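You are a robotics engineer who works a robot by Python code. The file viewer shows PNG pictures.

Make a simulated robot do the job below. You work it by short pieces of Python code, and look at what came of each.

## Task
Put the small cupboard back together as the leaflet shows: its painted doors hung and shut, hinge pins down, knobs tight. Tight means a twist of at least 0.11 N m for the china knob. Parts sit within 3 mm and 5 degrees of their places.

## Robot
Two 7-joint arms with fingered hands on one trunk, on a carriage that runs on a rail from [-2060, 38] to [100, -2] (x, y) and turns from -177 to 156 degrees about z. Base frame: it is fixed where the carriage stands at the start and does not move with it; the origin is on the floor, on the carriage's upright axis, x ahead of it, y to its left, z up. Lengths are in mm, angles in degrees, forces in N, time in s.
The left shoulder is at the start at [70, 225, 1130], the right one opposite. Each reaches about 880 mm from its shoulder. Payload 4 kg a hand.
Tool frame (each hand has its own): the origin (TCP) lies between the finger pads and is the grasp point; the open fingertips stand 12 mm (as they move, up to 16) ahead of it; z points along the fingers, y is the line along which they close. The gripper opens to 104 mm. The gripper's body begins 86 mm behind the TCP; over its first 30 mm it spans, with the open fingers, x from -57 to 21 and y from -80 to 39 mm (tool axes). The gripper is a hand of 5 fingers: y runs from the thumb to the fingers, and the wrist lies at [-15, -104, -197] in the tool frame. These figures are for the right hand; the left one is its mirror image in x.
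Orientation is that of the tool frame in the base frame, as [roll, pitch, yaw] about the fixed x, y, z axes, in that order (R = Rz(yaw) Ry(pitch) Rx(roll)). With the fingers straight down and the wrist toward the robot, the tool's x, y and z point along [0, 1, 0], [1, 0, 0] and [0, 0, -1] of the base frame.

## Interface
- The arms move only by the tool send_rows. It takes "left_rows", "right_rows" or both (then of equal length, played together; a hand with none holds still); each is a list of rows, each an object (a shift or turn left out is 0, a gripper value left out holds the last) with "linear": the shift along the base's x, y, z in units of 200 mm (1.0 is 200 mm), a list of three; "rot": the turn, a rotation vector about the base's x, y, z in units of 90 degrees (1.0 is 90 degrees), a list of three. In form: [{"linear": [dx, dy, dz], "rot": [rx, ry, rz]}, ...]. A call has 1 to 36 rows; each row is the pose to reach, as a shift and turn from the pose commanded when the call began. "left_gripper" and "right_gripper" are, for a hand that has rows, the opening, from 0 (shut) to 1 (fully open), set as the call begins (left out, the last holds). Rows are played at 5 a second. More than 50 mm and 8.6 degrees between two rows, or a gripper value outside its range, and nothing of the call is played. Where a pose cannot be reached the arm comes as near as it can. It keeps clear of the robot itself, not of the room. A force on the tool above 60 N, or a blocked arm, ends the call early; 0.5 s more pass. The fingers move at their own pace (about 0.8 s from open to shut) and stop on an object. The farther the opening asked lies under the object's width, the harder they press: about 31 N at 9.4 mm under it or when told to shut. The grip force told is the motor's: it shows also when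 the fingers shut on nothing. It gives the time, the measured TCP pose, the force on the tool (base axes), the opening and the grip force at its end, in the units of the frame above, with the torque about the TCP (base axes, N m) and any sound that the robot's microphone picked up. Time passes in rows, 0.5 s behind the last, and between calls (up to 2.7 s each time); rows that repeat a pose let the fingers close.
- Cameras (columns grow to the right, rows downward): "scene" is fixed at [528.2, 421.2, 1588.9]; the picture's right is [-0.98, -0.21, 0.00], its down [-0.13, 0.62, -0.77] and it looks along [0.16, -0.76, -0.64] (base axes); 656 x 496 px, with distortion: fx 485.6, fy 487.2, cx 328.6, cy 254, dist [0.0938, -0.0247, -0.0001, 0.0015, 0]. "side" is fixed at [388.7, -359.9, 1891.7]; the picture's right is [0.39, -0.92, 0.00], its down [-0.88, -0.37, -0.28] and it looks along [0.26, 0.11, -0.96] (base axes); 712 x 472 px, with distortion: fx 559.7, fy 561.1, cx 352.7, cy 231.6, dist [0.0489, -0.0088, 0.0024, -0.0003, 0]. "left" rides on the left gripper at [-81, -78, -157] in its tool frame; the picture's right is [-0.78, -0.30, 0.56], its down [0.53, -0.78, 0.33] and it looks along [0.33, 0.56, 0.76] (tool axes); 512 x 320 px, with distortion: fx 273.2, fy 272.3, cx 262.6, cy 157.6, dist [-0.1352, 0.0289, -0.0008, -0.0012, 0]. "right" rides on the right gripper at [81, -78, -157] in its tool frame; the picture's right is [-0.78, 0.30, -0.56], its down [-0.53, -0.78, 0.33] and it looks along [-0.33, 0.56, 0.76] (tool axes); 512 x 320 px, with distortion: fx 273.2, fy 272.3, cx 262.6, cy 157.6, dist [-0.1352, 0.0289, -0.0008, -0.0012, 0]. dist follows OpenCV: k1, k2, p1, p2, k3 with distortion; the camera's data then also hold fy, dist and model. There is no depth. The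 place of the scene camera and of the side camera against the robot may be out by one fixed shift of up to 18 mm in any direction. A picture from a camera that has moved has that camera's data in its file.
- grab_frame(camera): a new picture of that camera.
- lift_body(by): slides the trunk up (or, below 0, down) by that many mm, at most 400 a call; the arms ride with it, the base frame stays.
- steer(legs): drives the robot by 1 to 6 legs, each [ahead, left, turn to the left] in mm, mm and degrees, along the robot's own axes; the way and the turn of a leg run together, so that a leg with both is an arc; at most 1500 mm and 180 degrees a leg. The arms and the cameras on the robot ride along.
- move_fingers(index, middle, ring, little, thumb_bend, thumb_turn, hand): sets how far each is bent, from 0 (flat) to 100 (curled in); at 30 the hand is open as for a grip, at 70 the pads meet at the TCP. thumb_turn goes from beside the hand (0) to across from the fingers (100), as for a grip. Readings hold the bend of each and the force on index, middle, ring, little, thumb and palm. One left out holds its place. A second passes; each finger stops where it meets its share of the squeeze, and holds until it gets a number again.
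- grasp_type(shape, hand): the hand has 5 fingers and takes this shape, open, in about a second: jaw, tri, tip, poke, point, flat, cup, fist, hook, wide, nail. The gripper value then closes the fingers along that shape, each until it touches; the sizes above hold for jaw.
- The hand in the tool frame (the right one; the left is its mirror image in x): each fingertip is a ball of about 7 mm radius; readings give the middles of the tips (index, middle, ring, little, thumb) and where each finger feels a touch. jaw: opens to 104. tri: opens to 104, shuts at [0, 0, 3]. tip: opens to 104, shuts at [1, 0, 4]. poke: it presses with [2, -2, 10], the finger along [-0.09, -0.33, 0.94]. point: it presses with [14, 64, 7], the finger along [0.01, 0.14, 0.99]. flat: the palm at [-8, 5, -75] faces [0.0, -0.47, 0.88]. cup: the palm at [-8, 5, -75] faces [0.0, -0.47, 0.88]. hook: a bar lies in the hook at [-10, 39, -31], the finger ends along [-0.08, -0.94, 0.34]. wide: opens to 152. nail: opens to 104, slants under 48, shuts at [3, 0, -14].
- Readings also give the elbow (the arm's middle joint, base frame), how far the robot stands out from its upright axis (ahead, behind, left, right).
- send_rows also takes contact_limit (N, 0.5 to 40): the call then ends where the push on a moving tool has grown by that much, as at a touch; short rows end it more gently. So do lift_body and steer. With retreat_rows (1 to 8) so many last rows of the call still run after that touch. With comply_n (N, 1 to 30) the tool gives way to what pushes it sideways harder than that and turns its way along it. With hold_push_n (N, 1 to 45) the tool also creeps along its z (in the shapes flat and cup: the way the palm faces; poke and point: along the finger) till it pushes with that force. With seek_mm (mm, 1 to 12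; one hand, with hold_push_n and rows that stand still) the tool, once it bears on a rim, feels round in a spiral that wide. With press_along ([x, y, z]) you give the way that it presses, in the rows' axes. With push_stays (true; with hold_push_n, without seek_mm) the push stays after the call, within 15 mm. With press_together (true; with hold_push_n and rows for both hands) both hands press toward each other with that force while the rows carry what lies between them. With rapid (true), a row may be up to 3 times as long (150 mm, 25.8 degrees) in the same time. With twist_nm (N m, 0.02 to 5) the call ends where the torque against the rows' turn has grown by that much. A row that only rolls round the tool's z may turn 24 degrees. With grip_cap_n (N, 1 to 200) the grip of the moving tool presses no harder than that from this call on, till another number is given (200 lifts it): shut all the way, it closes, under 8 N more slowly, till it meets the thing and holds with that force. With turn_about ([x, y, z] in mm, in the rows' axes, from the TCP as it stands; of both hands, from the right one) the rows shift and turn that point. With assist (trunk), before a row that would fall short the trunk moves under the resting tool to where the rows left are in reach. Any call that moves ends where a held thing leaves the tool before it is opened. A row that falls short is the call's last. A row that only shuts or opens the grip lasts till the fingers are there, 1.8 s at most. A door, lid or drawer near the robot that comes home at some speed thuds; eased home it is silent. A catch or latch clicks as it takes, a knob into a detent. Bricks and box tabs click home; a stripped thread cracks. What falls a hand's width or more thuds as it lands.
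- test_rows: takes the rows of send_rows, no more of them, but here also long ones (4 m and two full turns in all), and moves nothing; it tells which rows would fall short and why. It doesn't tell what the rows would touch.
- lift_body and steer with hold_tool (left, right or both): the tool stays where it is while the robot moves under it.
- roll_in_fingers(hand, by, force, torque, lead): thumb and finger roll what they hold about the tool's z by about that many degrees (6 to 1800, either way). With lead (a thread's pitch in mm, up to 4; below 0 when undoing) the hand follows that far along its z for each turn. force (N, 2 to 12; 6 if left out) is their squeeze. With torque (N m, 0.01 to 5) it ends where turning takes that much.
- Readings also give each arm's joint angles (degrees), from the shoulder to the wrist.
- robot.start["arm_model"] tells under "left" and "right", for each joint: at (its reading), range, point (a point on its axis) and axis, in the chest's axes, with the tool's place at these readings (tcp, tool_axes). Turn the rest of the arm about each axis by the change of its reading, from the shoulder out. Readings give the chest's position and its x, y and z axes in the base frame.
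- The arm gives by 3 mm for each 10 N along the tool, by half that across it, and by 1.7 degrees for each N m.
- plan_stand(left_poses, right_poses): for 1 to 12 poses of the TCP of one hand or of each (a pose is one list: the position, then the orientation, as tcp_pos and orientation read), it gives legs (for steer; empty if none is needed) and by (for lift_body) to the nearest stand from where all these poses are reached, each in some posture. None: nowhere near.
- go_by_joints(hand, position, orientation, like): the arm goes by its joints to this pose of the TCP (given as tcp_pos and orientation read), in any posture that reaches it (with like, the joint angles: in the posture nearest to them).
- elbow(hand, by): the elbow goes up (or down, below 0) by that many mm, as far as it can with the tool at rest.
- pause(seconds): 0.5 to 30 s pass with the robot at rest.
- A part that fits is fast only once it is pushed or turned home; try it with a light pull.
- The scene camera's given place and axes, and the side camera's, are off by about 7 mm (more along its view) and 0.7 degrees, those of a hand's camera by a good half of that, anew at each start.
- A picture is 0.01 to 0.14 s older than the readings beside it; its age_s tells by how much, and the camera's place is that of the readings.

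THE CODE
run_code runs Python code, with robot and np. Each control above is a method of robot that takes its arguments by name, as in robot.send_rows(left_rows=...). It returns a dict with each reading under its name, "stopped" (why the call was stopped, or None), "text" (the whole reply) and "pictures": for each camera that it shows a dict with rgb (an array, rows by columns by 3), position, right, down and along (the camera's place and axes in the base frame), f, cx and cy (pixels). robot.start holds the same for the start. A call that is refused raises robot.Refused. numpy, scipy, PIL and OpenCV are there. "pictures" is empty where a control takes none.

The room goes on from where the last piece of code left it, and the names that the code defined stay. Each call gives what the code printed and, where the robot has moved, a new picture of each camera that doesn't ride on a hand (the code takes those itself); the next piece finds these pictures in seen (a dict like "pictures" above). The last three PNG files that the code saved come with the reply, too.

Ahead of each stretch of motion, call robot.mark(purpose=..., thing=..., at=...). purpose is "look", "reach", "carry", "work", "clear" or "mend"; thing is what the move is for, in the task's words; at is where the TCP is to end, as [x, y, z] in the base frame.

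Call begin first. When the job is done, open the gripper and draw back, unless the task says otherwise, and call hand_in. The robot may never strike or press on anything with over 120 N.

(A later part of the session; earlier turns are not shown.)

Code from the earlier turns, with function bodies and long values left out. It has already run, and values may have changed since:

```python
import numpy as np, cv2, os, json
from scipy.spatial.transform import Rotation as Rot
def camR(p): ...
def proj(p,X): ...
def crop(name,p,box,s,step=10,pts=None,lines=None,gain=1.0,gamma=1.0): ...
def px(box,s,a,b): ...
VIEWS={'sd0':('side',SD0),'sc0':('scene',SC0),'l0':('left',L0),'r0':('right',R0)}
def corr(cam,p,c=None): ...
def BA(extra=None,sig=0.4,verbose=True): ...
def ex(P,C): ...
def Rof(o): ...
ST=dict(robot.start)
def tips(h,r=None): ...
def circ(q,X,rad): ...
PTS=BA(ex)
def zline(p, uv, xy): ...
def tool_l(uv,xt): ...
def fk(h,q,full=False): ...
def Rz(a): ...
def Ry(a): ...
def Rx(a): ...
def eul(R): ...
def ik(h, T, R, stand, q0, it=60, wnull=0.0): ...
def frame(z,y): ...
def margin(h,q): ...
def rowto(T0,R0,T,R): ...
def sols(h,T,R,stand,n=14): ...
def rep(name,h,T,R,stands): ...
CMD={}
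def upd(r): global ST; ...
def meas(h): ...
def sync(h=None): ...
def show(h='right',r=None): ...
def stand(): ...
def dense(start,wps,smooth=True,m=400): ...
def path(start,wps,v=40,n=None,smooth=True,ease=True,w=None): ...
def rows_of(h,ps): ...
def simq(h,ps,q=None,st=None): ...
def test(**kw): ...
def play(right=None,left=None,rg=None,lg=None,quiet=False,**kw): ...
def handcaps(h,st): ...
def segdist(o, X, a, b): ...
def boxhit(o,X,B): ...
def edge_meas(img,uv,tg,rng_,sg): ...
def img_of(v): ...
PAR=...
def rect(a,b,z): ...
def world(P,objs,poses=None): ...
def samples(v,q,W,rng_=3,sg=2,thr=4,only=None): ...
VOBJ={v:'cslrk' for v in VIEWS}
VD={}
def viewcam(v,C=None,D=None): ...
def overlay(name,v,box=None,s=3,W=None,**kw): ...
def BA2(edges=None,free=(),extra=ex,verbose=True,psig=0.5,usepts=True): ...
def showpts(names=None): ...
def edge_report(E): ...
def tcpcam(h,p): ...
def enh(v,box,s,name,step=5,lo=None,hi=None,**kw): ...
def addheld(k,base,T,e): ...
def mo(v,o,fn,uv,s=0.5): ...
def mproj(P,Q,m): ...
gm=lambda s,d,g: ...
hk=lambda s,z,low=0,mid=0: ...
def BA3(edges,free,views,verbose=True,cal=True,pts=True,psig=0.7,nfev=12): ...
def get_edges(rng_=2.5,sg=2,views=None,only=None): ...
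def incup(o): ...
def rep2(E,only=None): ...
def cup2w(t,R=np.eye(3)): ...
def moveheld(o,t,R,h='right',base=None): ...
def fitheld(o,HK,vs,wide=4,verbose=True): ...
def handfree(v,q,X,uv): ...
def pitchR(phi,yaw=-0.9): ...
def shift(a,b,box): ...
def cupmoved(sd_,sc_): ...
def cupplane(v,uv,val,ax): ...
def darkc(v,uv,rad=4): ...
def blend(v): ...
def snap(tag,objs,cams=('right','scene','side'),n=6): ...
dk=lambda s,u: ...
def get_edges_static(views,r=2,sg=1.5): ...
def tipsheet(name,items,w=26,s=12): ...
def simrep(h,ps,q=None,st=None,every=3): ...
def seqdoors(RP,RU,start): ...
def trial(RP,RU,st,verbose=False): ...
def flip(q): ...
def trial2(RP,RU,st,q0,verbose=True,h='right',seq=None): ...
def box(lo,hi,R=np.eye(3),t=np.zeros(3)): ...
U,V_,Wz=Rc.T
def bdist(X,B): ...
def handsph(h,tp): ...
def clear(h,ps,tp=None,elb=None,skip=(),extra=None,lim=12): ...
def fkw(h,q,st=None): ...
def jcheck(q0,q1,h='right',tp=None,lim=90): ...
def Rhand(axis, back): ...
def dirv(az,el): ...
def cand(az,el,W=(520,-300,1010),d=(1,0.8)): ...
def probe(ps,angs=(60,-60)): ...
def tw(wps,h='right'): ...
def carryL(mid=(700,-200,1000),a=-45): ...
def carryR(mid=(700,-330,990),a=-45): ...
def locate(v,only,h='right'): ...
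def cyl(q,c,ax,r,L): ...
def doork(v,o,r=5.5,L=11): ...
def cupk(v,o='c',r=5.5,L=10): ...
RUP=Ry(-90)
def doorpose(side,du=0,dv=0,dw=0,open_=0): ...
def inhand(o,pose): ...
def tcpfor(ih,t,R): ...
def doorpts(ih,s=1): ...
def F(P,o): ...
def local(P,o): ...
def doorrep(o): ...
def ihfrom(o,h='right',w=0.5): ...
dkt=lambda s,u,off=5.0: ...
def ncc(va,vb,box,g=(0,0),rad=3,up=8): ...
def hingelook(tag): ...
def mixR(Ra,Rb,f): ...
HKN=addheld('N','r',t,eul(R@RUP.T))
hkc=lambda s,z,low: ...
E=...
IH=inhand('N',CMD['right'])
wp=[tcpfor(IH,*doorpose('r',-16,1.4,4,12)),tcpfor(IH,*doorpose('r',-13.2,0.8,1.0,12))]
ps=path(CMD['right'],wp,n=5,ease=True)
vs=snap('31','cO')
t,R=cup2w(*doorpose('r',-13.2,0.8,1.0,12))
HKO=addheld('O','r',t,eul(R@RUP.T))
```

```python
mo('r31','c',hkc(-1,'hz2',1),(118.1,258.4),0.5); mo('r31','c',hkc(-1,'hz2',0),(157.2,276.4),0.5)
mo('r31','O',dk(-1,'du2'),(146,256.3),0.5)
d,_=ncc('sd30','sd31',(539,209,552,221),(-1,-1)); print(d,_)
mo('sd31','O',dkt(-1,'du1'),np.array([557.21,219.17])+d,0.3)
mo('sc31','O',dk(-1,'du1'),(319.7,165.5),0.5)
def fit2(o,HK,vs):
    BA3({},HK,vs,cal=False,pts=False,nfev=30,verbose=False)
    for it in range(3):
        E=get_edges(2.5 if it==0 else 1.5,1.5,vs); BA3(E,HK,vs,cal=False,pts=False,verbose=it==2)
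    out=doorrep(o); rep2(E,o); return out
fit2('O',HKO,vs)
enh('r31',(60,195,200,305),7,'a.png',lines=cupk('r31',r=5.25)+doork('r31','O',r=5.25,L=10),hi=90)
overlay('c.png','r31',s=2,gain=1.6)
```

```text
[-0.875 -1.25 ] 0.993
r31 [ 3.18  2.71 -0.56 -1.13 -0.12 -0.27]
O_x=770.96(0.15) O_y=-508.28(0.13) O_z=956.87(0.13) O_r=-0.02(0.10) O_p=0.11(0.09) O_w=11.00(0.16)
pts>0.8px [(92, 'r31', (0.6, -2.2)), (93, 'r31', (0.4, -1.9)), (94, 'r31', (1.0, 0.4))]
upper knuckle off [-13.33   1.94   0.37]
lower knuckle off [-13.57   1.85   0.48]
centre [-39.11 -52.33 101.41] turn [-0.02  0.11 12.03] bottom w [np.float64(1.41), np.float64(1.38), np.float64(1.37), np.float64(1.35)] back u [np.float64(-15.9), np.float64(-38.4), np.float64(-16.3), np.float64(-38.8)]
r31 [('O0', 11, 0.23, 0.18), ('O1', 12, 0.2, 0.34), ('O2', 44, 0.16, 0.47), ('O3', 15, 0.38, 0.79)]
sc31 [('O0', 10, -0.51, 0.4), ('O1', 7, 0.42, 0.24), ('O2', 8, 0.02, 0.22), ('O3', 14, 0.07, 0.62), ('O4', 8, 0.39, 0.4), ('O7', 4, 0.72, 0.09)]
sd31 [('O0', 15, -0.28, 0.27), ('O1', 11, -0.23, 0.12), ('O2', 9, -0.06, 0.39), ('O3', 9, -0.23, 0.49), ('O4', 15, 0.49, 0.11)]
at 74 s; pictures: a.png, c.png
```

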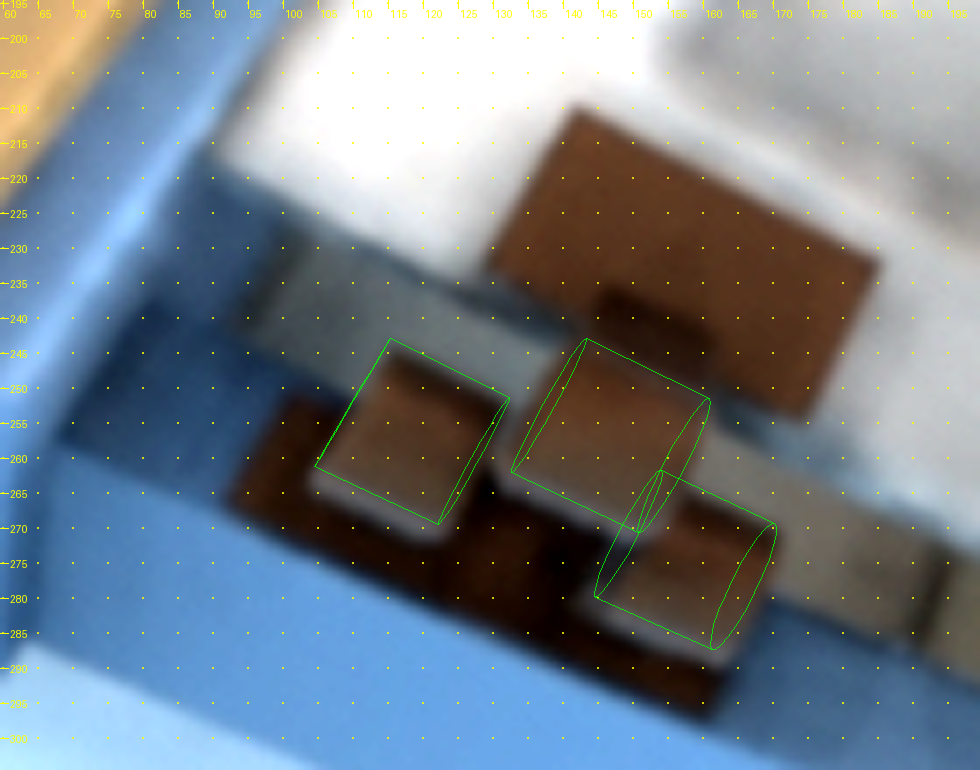

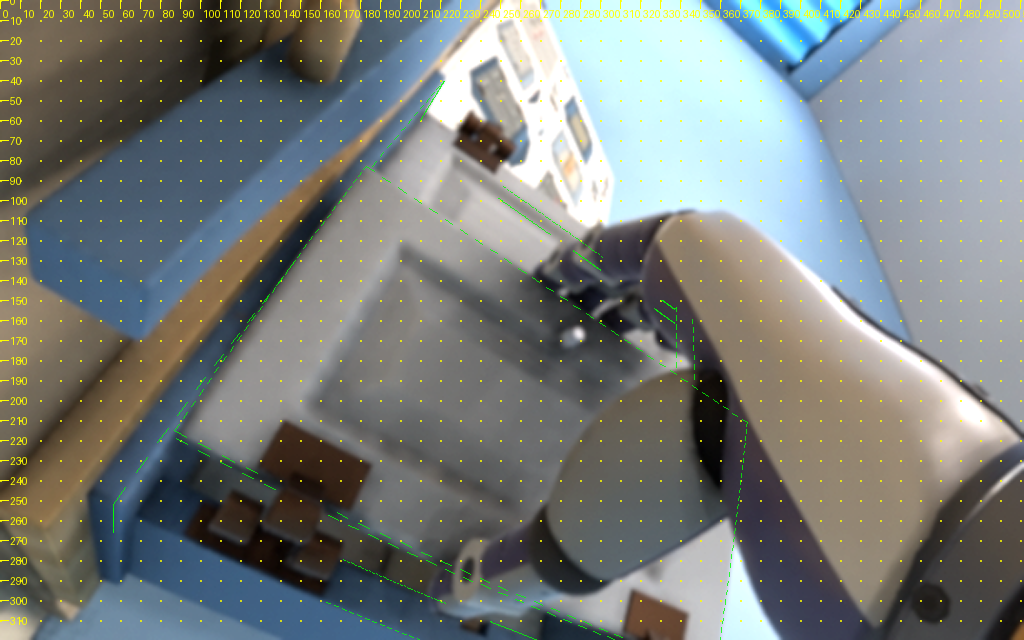

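```python
IH=inhand('O',CMD['right'])
def rolled(tR,a,piv=64): 
    t,R=tR; D=Rx(a); p=t+np.array([0,0,piv]); return p+D@(t-p),D@R
wp=[tcpfor(IH,*rolled(doorpose('r',-6,0.9,0.1,12),-0.15)),tcpfor(IH,*rolled(doorpose('r',-0.8,0,-0.1,12),-0.25))]
ps=path(CMD['right'],wp,n=7,ease=False)
r=play(right=ps,contact_limit=2.5)
def hingeR(tag,g=(2,-5)):
    vs=snap(tag,'c')
    d,sc=ncc('sd30','sd'+tag,(539,209,550,221),g); print(d,sc)
    hole=np.array([557.21,219.17])+d
    print('upper by side cam',cupplane('sd'+tag,hole,170.3,2)-cupplane('sd'+tag,(562.21,209.67),181.77,2))
    enh('r'+tag,(85,205,195,305),9,'a.png',hi=90)
    enh('sd'+tag,(535,190,580,235),18,'b.png',lines=cupk('sd'+tag,r=5.25),hi=120)
    enh('sc'+tag,(295,140,345,225),10,'c.png',lines=cupk('sc'+tag,r=5.25))
hingeR('32')
```

```text
right t 76.3 stopped: None | tcp [ 786.5 -511.5  943.3] err [-0.8  1.7  0.9] [-0.1  0.1 -0.2] | F [-0.6, -0.1, -1.4] M [-0.02, 0.02, -0.02] | w 100.5 14.0 [8.8, 2.4, 3.3, 0.0, 14.1, 0.0] 
    q [19.0, 49.7, 40.0, 51.1, 106.6, -87.4, -168.4] elbow [371.7, -439.6, 936.5] chest z 1130.8
   * right_touch : [[7.1, 54.7, -1.9], [-10.1, 54.8, 2.6], [-28.1, 54.4, -0.3], None, [0.7, -53.4, -2.0]]
   * right joints allow a turn about the tool's z of : [180.0, -10.0]
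[ 2.625 -8.   ] 0.875
upper by side cam [  1.4   0.1 -11.5]
at 76 s; pictures: scene, side, a.png, b.png, c.png
```

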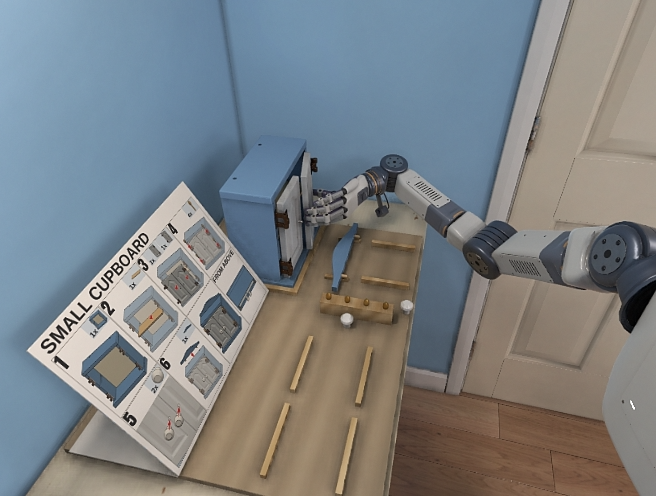

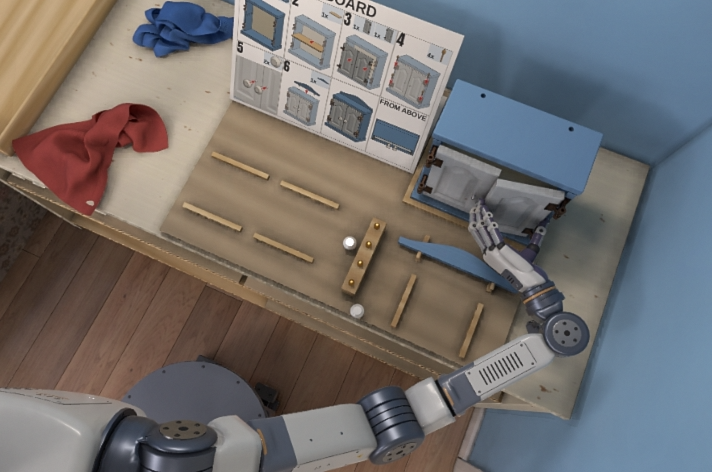

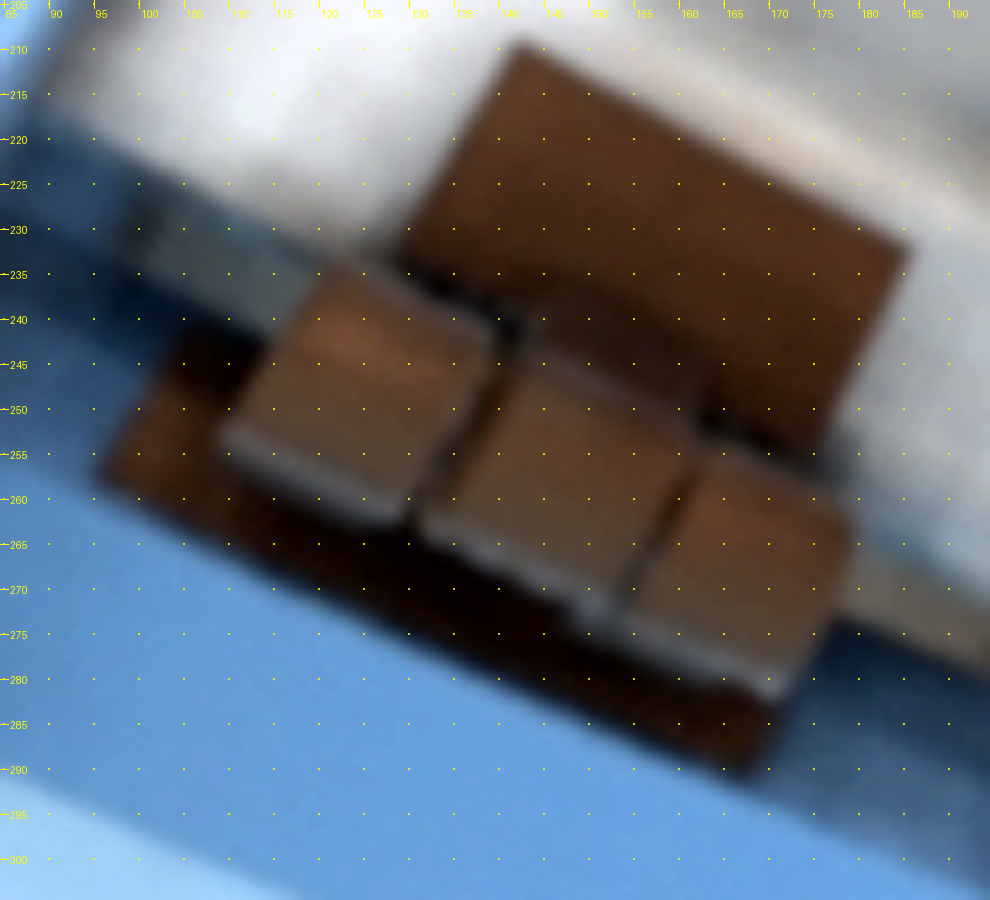

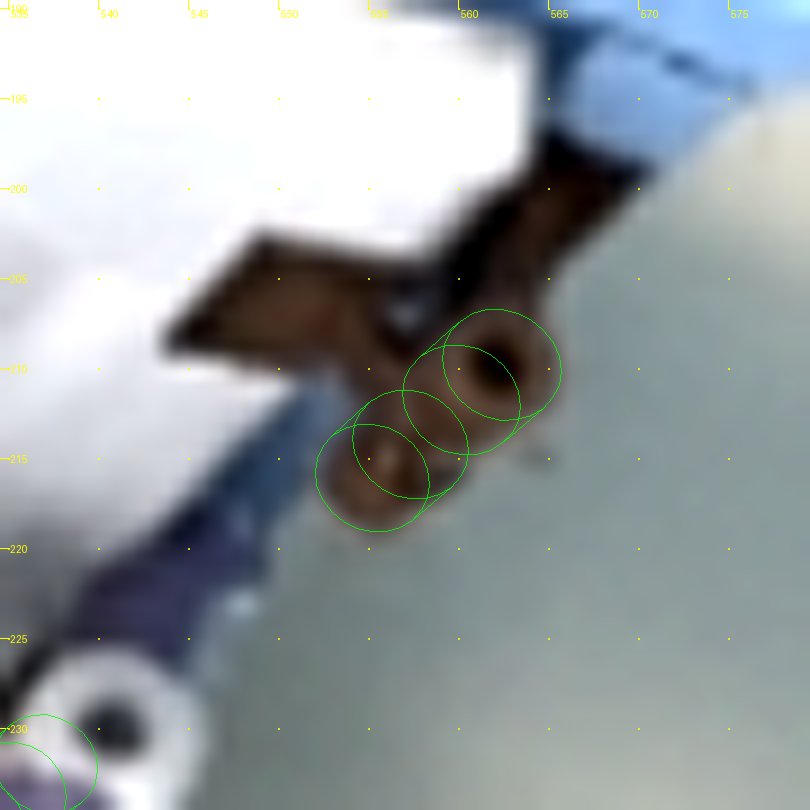

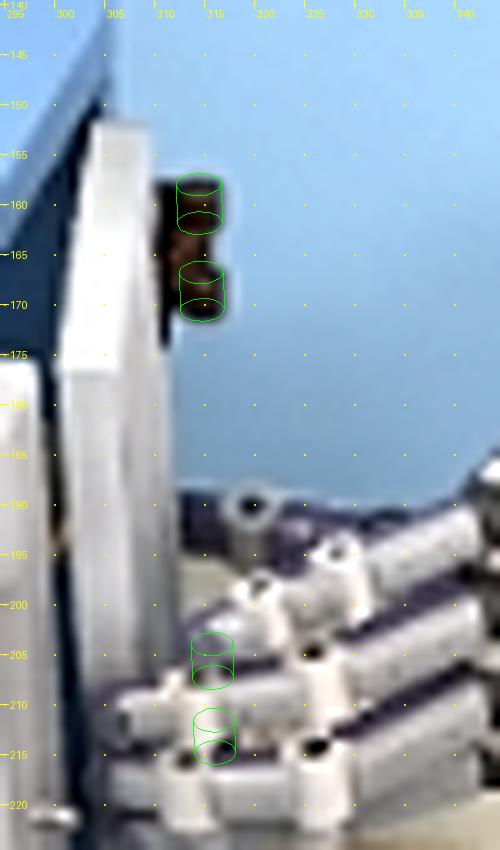

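```python
def refit(tag,k,prev,g,lowc,upc,scu):
    vs=['r'+tag,'sc'+tag,'sd'+tag]
    for v in vs: VOBJ[v]='c'+k
    t,R=cup2w(*doorpose('r',1,0,0,12)); HK=addheld(k,'r',t,eul(R@RUP.T))
    VD['r'+tag]=VD['r'+prev].copy()*0.6
    mo('r'+tag,'c',hkc(-1,'hz2',1),lowc,0.5); mo('r'+tag,'c',hkc(-1,'hz2',0),upc,0.5); mo('r'+tag,k,dk(-1,'du2'),(146,256.3),0.5)
    d,sc=ncc('sd30','sd'+tag,(539,209,550,221),g); print(d,sc)
    mo('sd'+tag,k,dkt(-1,'du1'),np.array([557.21,219.17])+d,0.3)
    d2,sc=ncc('sd30','sd'+tag,(517,232,527,241),g); print('lower leaf',d2,sc)
    q=viewcam('sd30'); Rn,tn=F(PAR,'N'); fn=lambda P:(P['du2']-10,-38,2.0)
    mo('sd'+tag,k,fn,proj(q,tn+Rn@fn(PAR))[0]+d2,0.3)
    if scu: mo('sc'+tag,k,dk(-1,'du1'),scu,0.4)
    fit2(k,HK,vs); return vs
vs=refit('32','P','31',(3,-8),(124.5,248.3),(165,267),(313.5,164.2))
overlay('a.png','r32',s=2,gain=1.6); overlay('b.png','sd32',(470,160,590,270),8); overlay('c.png','sc32',(270,140,340,270),7)
```

```text
[ 3.125 -9.   ] 0.992
lower leaf [ 2.125 -6.875] 0.98
r32 [ 3.13  2.8   0.1  -0.86 -0.05 -0.24]
P_x=784.67(0.13) P_y=-510.34(0.12) P_z=956.26(0.12) P_r=0.05(0.09) P_p=1.83(0.08) P_w=11.07(0.15)
pts>0.8px [(97, 'r32', (0.2, -1.9)), (98, 'r32', (1.1, -0.6))]
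upper knuckle off [ 2.4   0.48 -0.1 ]
lower knuckle off [-1.6  -0.28  0.07]
centre [-25.35 -54.13 100.8 ] turn [ 0.05  1.83 12.11] bottom w [np.float64(0.78), np.float64(0.4), np.float64(0.87), np.float64(0.49)] back u [np.float64(0.8), np.float64(-21.8), np.float64(-5.4), np.float64(-28.1)]
r32 [('P0', 13, 0.08, 0.47), ('P1', 14, 0.14, 0.49), ('P2', 44, 0.05, 0.72), ('P3', 17, 0.29, 0.55)]
sc32 [('P0', 8, -0.39, 0.39), ('P1', 7, 0.34, 0.09), ('P2', 8, 0.15, 0.25), ('P3', 15, -0.18, 0.48), ('P4', 7, 0.39, 0.06), ('P7', 13, 0.58, 0.12)]
sd32 [('P0', 16, -0.64, 0.71), ('P1', 11, -0.13, 0.08), ('P2', 7, -0.17, 0.15), ('P3', 8, 0.29, 0.68), ('P4', 13, 0.54, 0.06)]
at 76 s; pictures: a.png, b.png, c.png
```

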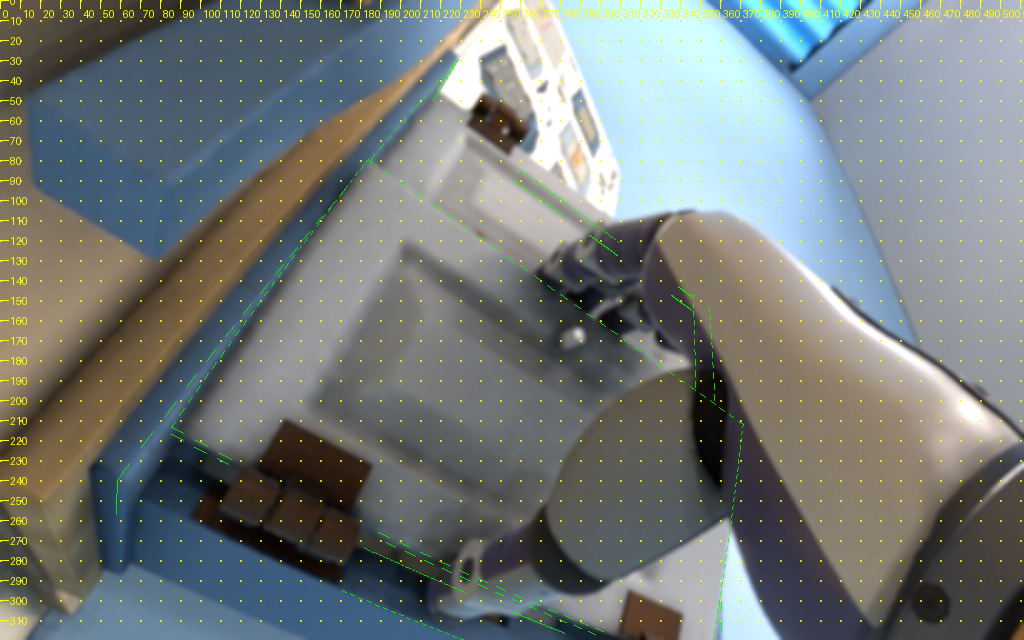

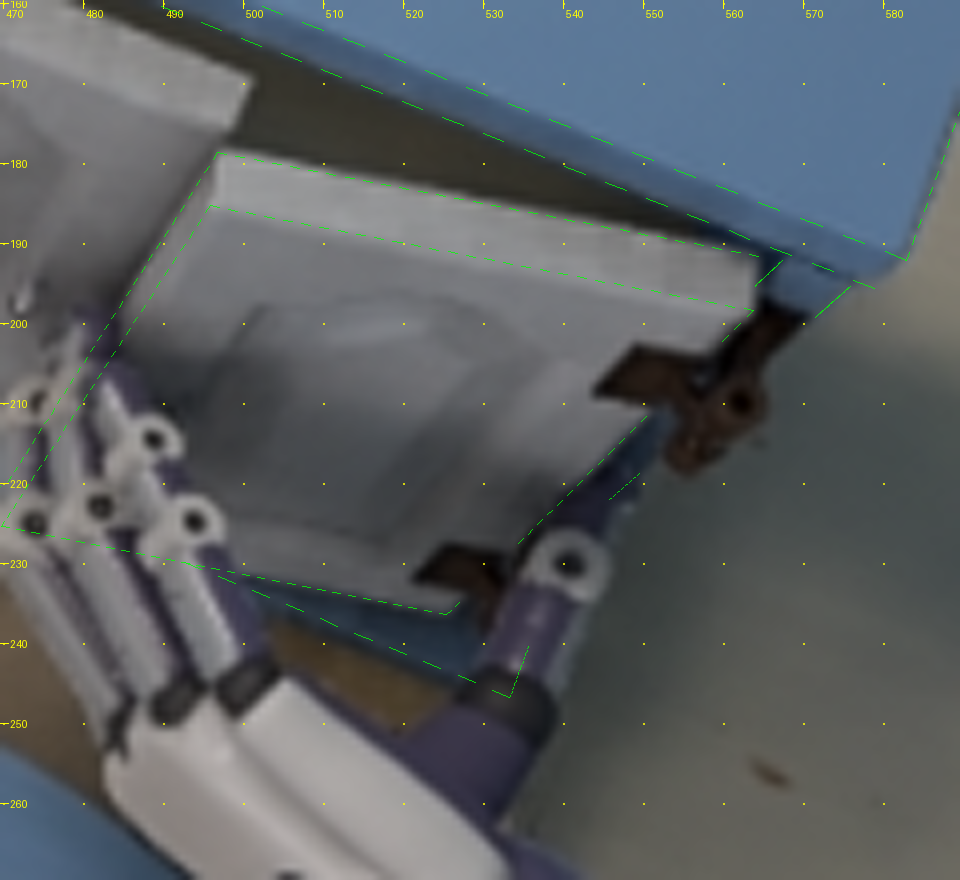

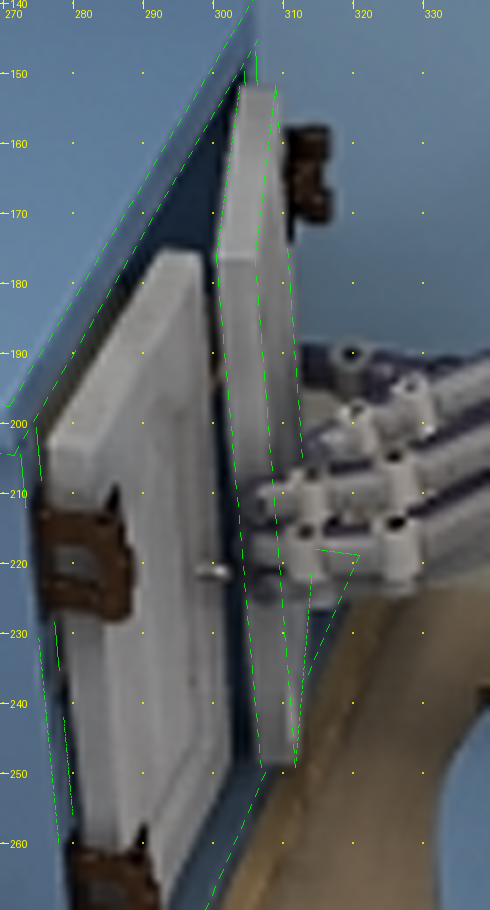

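```python
T0,R0=CMD['right']
R1=Rot.from_rotvec(np.radians(-1.6)*V_-np.radians(-0.15)*U).as_matrix()@R0
Rh=mixR(R0,R1,0.5)
ps=[(T0+0.9*Wz,R0),(T0+1.0*Wz+0.5*U,Rh),(T0+1.0*Wz+1.0*U,R1),(T0+0.7*Wz+1.0*U,R1)]
r=play(right=ps)
hingeR('33',(3,-8))
```

```text
right t 77.2 stopped: None | tcp [ 788.2 -514.3  943.7] err [-0.1 -1.1  0.6] [-0.2  0.3 -0.1] | F [0.1, 0.1, -0.9] M [0.0, 0.02, -0.02] | w 100.5 14.3 [8.8, 2.5, 3.4, 0.0, 13.9, 0.1] 
    q [19.4, 49.5, 40.3, 50.2, 106.8, -87.7, -170.3] elbow [375.1, -438.5, 936.0] chest z 1130.7
   * right_touch : [[7.4, 55.2, -2.1], [-10.2, 55.7, 2.9], [-28.9, 54.7, -0.6], None, [1.3, -53.4, -0.7]]
   * right joints allow a turn about the tool's z of : [180.0, 0.0]
[ 3.625 -8.125] 0.996
upper by side cam [  2.2  -1.3 -11.5]
at 77 s; pictures: scene, side, a.png, b.png, c.png
```

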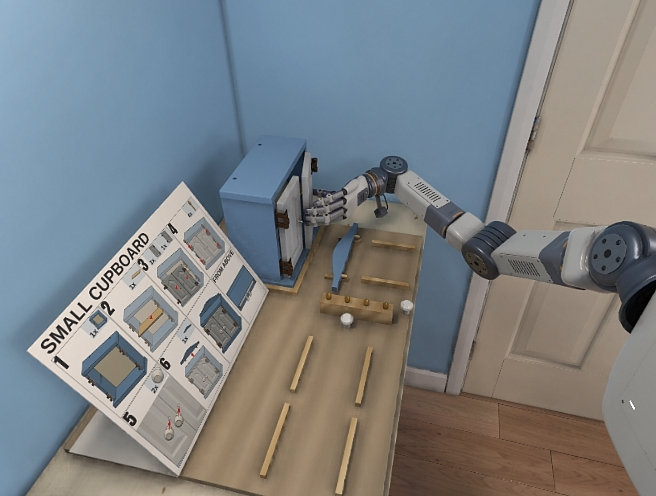

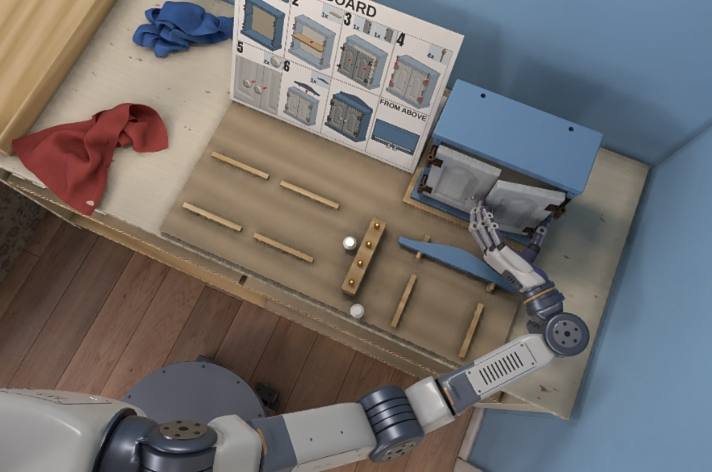

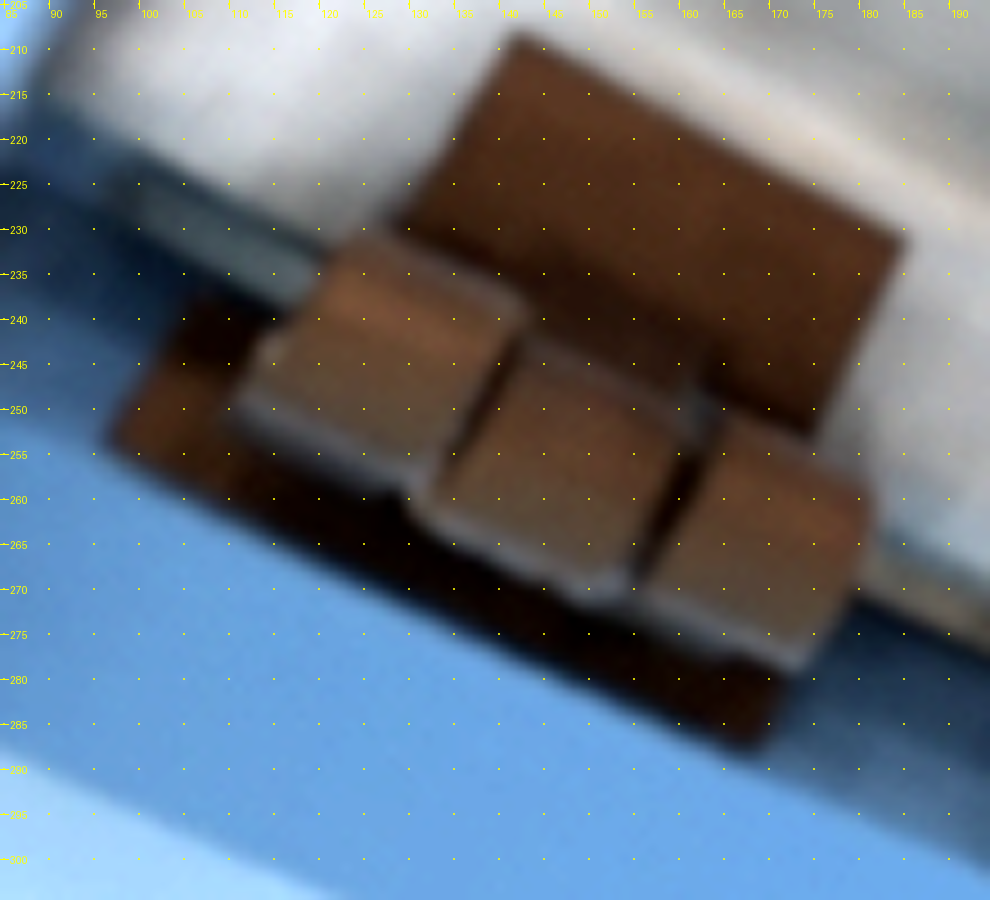

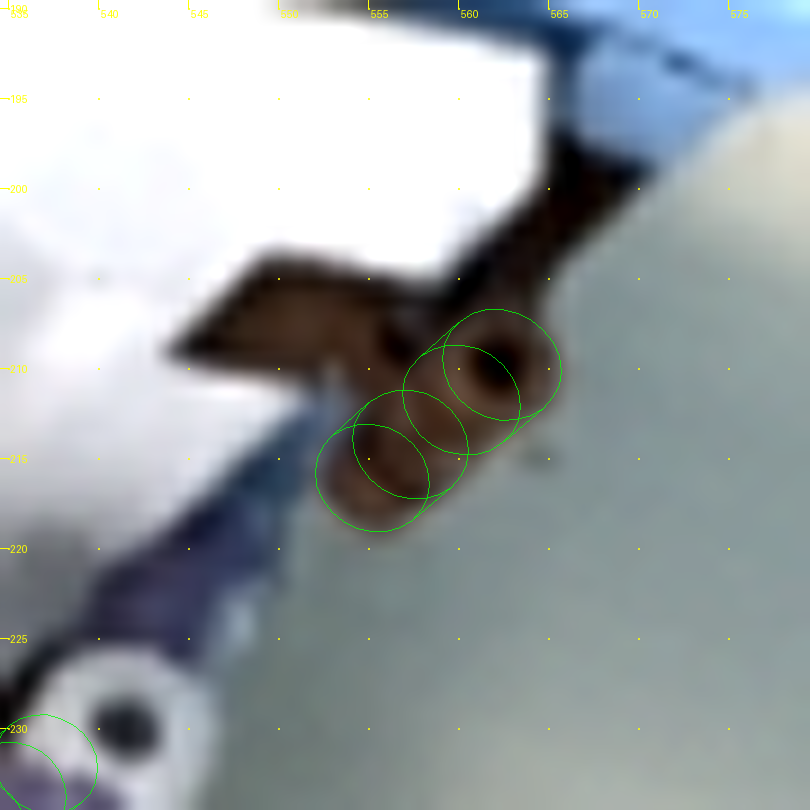

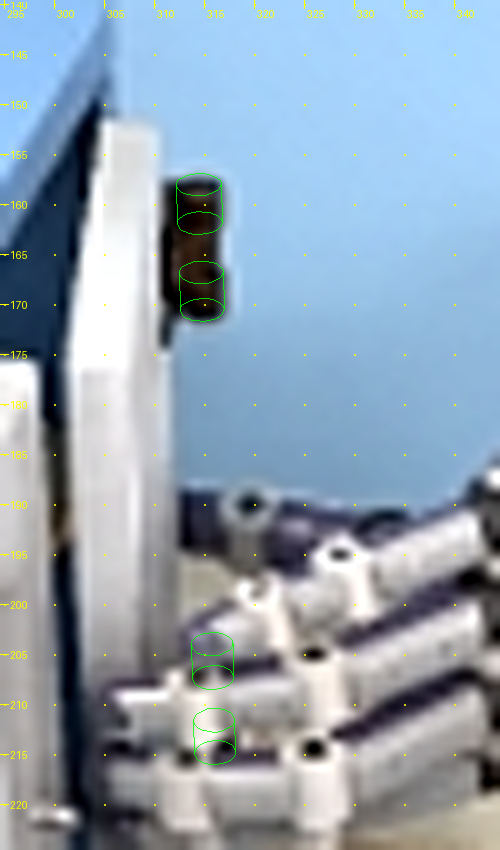

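```python
vs=refit('33','Q','32',(3,-8),(126.8,244.1),(167.5,264),(314.0,164.2))
overlay('b.png','sd33',(470,160,590,270),8)
```

```text
[ 3.625 -8.125] 0.996
lower leaf [ 3.    -7.875] 0.982
r33 [ 2.43  1.82  1.24 -0.79 -0.05 -0.03]
Q_x=785.29(0.13) Q_y=-511.51(0.12) Q_z=956.28(0.12) Q_r=0.04(0.09) Q_p=0.33(0.08) Q_w=11.15(0.16)
pts>0.8px [(103, 'r33', (0.2, -1.2))]
upper knuckle off [ 1.48 -1.03 -0.26]
lower knuckle off [ 0.74 -1.09 -0.15]
centre [-24.71 -55.29 100.82] turn [ 0.04  0.33 12.19] bottom w [np.float64(0.76), np.float64(0.69), np.float64(0.84), np.float64(0.77)] back u [np.float64(-1.0), np.float64(-23.8), np.float64(-2.2), np.float64(-25.0)]
r33 [('Q0', 13, -0.09, 0.43), ('Q1', 13, 0.1, 0.38), ('Q2', 44, -0.06, 0.67), ('Q3', 17, 0.66, 0.82)]
sc33 [('Q0', 11, -0.36, 0.5), ('Q1', 8, 0.43, 0.15), ('Q2', 8, 0.13, 0.2), ('Q3', 15, -0.27, 0.64), ('Q4', 8, 0.5, 0.11), ('Q7', 13, 0.69, 0.09)]
sd33 [('Q0', 16, -0.78, 0.64), ('Q1', 12, -0.07, 0.08), ('Q2', 9, -0.14, 0.24), ('Q3', 9, -0.18, 0.62), ('Q4', 14, 0.57, 0.08), ('Q7', 1, 0.05, 0.0)]
at 77 s; pictures: b.png
```

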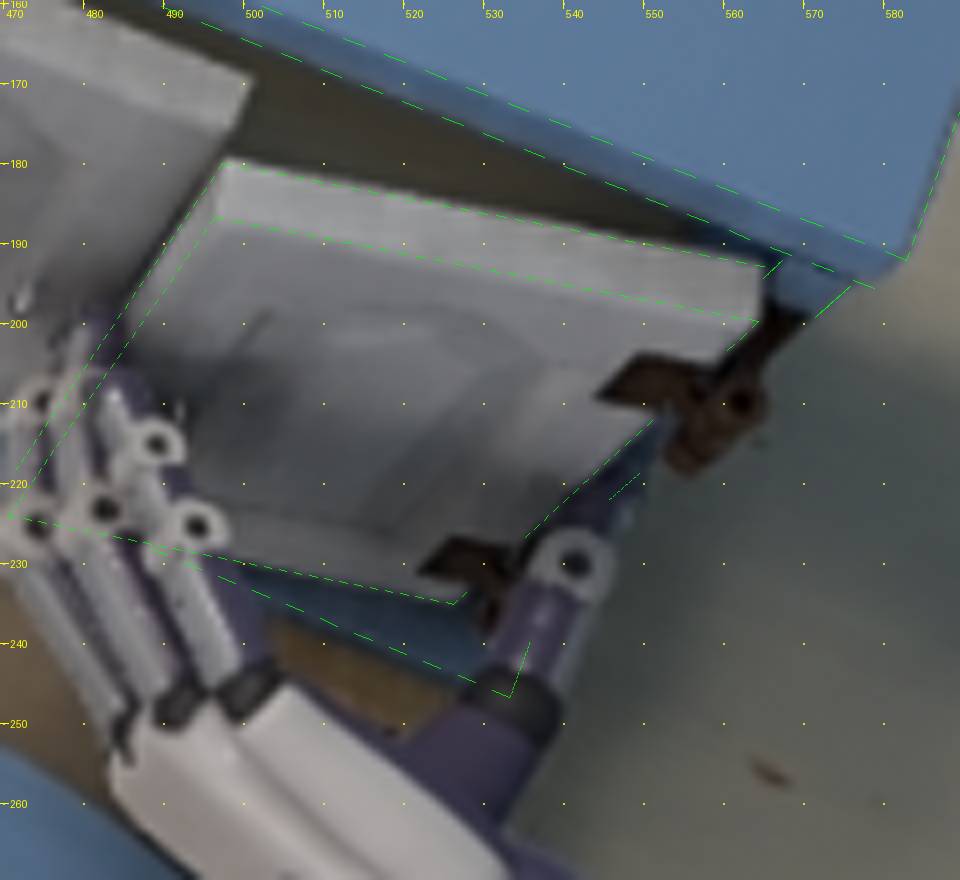

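```python
T0,R0=CMD['right']
Vd=Rz(12)@V_
r=play(right=[(T0+1.1*Vd+0.2*Wz,R0)])
T0,R0=CMD['right']
robot.mark(purpose='clear',thing='right door',at=[float(x) for x in T0-60*U])
r=play(right=[(T0-0.2*Wz,R0),(T0-0.2*Wz,R0)],rg=0.78)
print(ST['right_fingertips'])
hingeR('34',(3,-8))
```

```text
right t 77.9 stopped: None | tcp [ 787.4 -514.1  943.7] err [-0.7 -2.   0.4] [-0.3  0.2 -0.1] | F [-0.6, 0.6, -3.1] M [0.0, 0.0, -0.04] | w 101.4 14.2 [8.6, 2.5, 2.9, 0.1, 13.5, 0.1] 
    q [18.5, 49.9, 39.4, 50.8, 108.3, -86.8, -170.1] elbow [366.9, -443.3, 935.6] chest z 1129.4
   * right_touch : [[6.9, 55.3, -2.5], [-11.0, 55.5, 3.2], [-27.8, 54.9, -0.5], None, [0.6, -54.0, -0.7]]
   * right joints allow a turn about the tool's z of : [180.0, 0.0]
right t 79.3 stopped: None | tcp [ 787.9 -511.6  944.4] err [-0.2  0.5  1.3] [-0.3  0.2 -0.1] | F [-0.5, 0.0, 0.6] M [0.04, 0.02, 0.02] | w 118.6 0.0 [0.1, 0.0, 0.0, 0.0, 0.1, 0.0] 
    q [18.4, 49.8, 39.5, 51.0, 108.3, -86.7, -170.1] elbow [369.1, -439.7, 934.8] chest z 1129.5
   * right joints allow a turn about the tool's z of : [180.0, 0.0]
[[6.2, 65.8, -1.7], [-11.3, 66.7, 0.0], [-28.0, 66.9, -4.2], [-41.7, 60.0, -22.3], [0.2, -66.4, -3.2]]
[ 2.5   -8.375] 0.993
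upper by side cam [  1.9   0.5 -11.5]
at 79 s; pictures: scene, side, a.png, b.png, c.png
```

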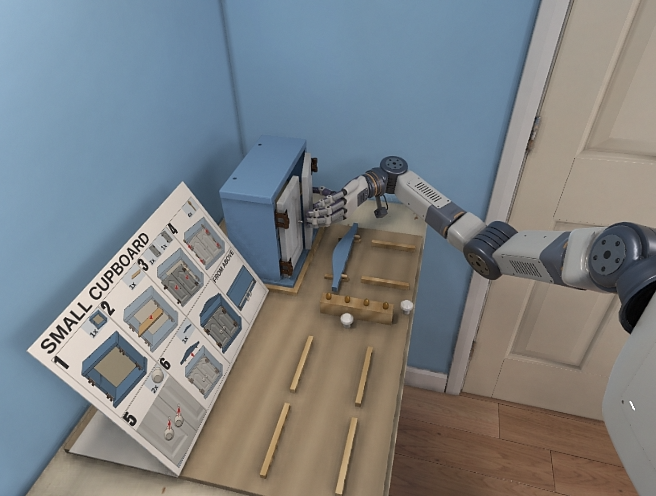

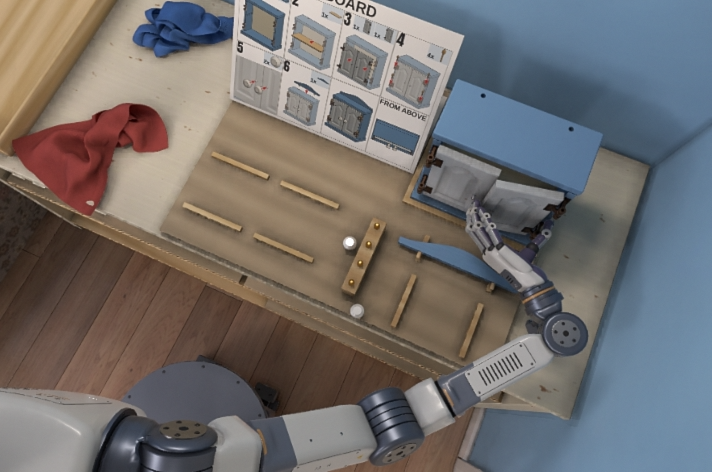

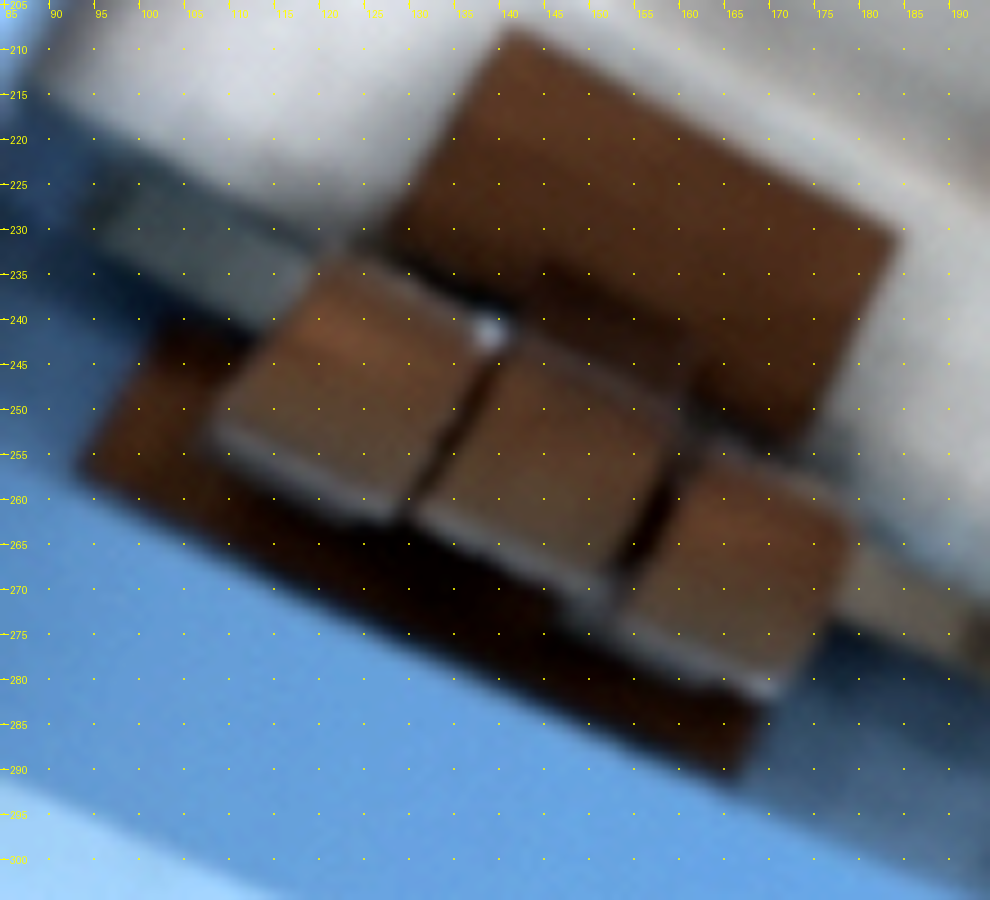

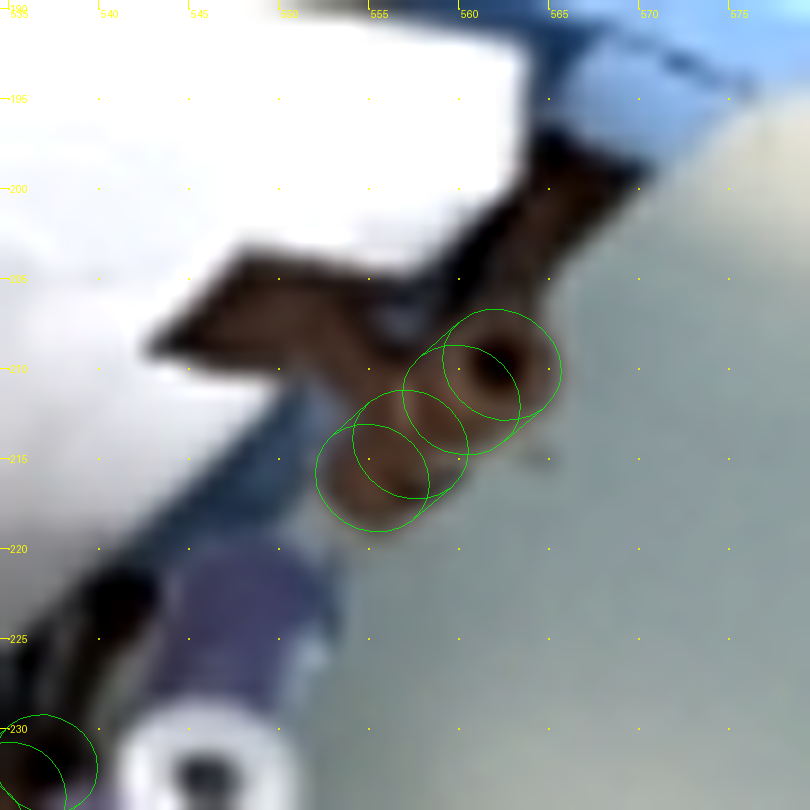

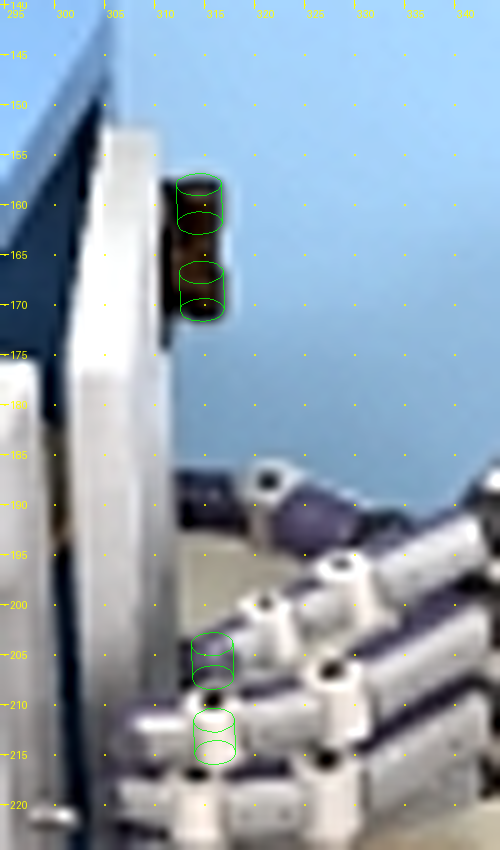

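```python
for v in VIEWS:
    if VIEWS[v][0] in('left','right'):
        q=viewcam(v)
        out=[]
        for n in('P1','P2','P3','P4'):
            X=PTS[n]; c=(X-q['position'])@camR(q).T
            if c[2]>30:
                uv=proj(q,X)[0]
                if 5<uv[0]<507 and 5<uv[1]<315 and np.hypot(c[0],c[1])<1.4*c[2]: out.append((n,int(np.linalg.norm(c)),uv.round(0).tolist()))
        if out: print(v,q['position'].round(0),out)
print({k:v.round(1) for k,v in PTS.items()})
enh('sc34',(312,282,400,330),11,'a.png')
enh('sd34',(405,15,460,75),14,'b.png')
enh('sc34',(165,185,235,265),11,'c.png')
```

```text
l0 [ 482. -107. 1414.] [('P1', 606, [463.0, 113.0]), ('P2', 592, [478.0, 128.0]), ('P3', 582, [493.0, 145.0])]
r0 [ 359. -367. 1320.] [('P1', 560, [151.0, 75.0]), ('P2', 537, [139.0, 89.0]), ('P3', 517, [127.0, 103.0]), ('P4', 499, [113.0, 120.0])]
r1 [ 539. -267. 1319.] [('P1', 469, [167.0, 199.0]), ('P2', 457, [149.0, 217.0]), ('P3', 449, [130.0, 236.0]), ('P4', 445, [110.0, 257.0])]
r2 [ 497. -373. 1093.] [('P1', 303, [114.0, 49.0]), ('P2', 278, [87.0, 72.0]), ('P3', 259, [56.0, 101.0]), ('P4', 244, [18.0, 137.0])]
{'DL_to': array([756.6,  63.2, 858.5]), 'DL_ti': array([754.5, -45.4, 858.4]), 'DL_bi': array([553.3, -41.3, 858.4]), 'DL_bo': array([555.3,  67.5, 858.4]), 'DL_spot': array([607.2, -15.5, 858.5]), 'DR_ti': array([753.7, -81.4, 858.4]), 'DR_to': array([ 752.1, -189.6,  858.5]), 'DR_bo': array([ 550.4, -186.6,  858.4]), 'DR_bi': array([552.6, -78. , 858.4]), 'P1': array([ 693.6, -292.1,  876.5]), 'P2': array([ 653.4, -291.7,  876.9]), 'P3': array([ 613.6, -291.2,  876.4]), 'P4': array([ 573.5, -290.4,  876.1]), 'K1': array([ 646.8, -255. ,  857.7]), 'K2': array([ 531.9, -319.2,  857.3]), 'SH_fl': array([ 636.4, -348.6,  858.2]), 'SH_nl': array([ 539.7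, -347.5,  858.2]), 'SH_fr': array([ 633.2, -575.1,  858.2]), 'SH_nr': array([ 534.2, -573.7,  858.2]), 'T_fl': array([ 814.5, -331.2, 1077.8]), 'T_bl': array([ 922.8, -334.1, 1077.7]), 'T_br': array([ 919.3, -582.9, 1077.7]), 'T_fr': array([ 811.8, -582.6, 1077.7]), 'H_l': array([ 909.9, -383.8, 1077.8]), 'H_r': array([ 907.7, -533.9, 1077.8]), 'B_fl': array([ 782.4, -328.9,  853.2]), 'F_fl': array([ 769.6, -316.7,  849.2]), 'CR_lb': array([ 685.6, -340.5,  855.2]), 'CR_lt': array([ 698.8, -340.6,  856.8]), 'BK_nl': array([ 558.8, -276.4,  869.9]), 'BK_nr': array([ 558.1, -304.3,  867.2]), 'BK_fl': array([ 710.4, -279.2,  868.4]), 'BK_fr': array([ 710.2, -306.4,  867.8]), 'LF_br': array([ 834.1, -314.6,  843.4]), 'hUL': array([ 792.7, -342. , 1036.3]), 'hLL': array([ 792.6, -342. ,  908.7]), 'hUR': array([ 788.4, -571.7, 1036.3]), 'hLR': array([ 788.4, -571.7,  908.7]), 'scrL': array([649.4, -23.7, 869. ]), 'scrR': array([647.9, -98.3, 869.2]), 'bspot': array([ 885.8, -457.6,  859.5]), 'tspot': array([ 540.9, -689.9,  821. ]), 'mat_nr': array([ 519.1, -596.1,  832.8])}
at 79 s; pictures: a.png, b.png, c.png
```

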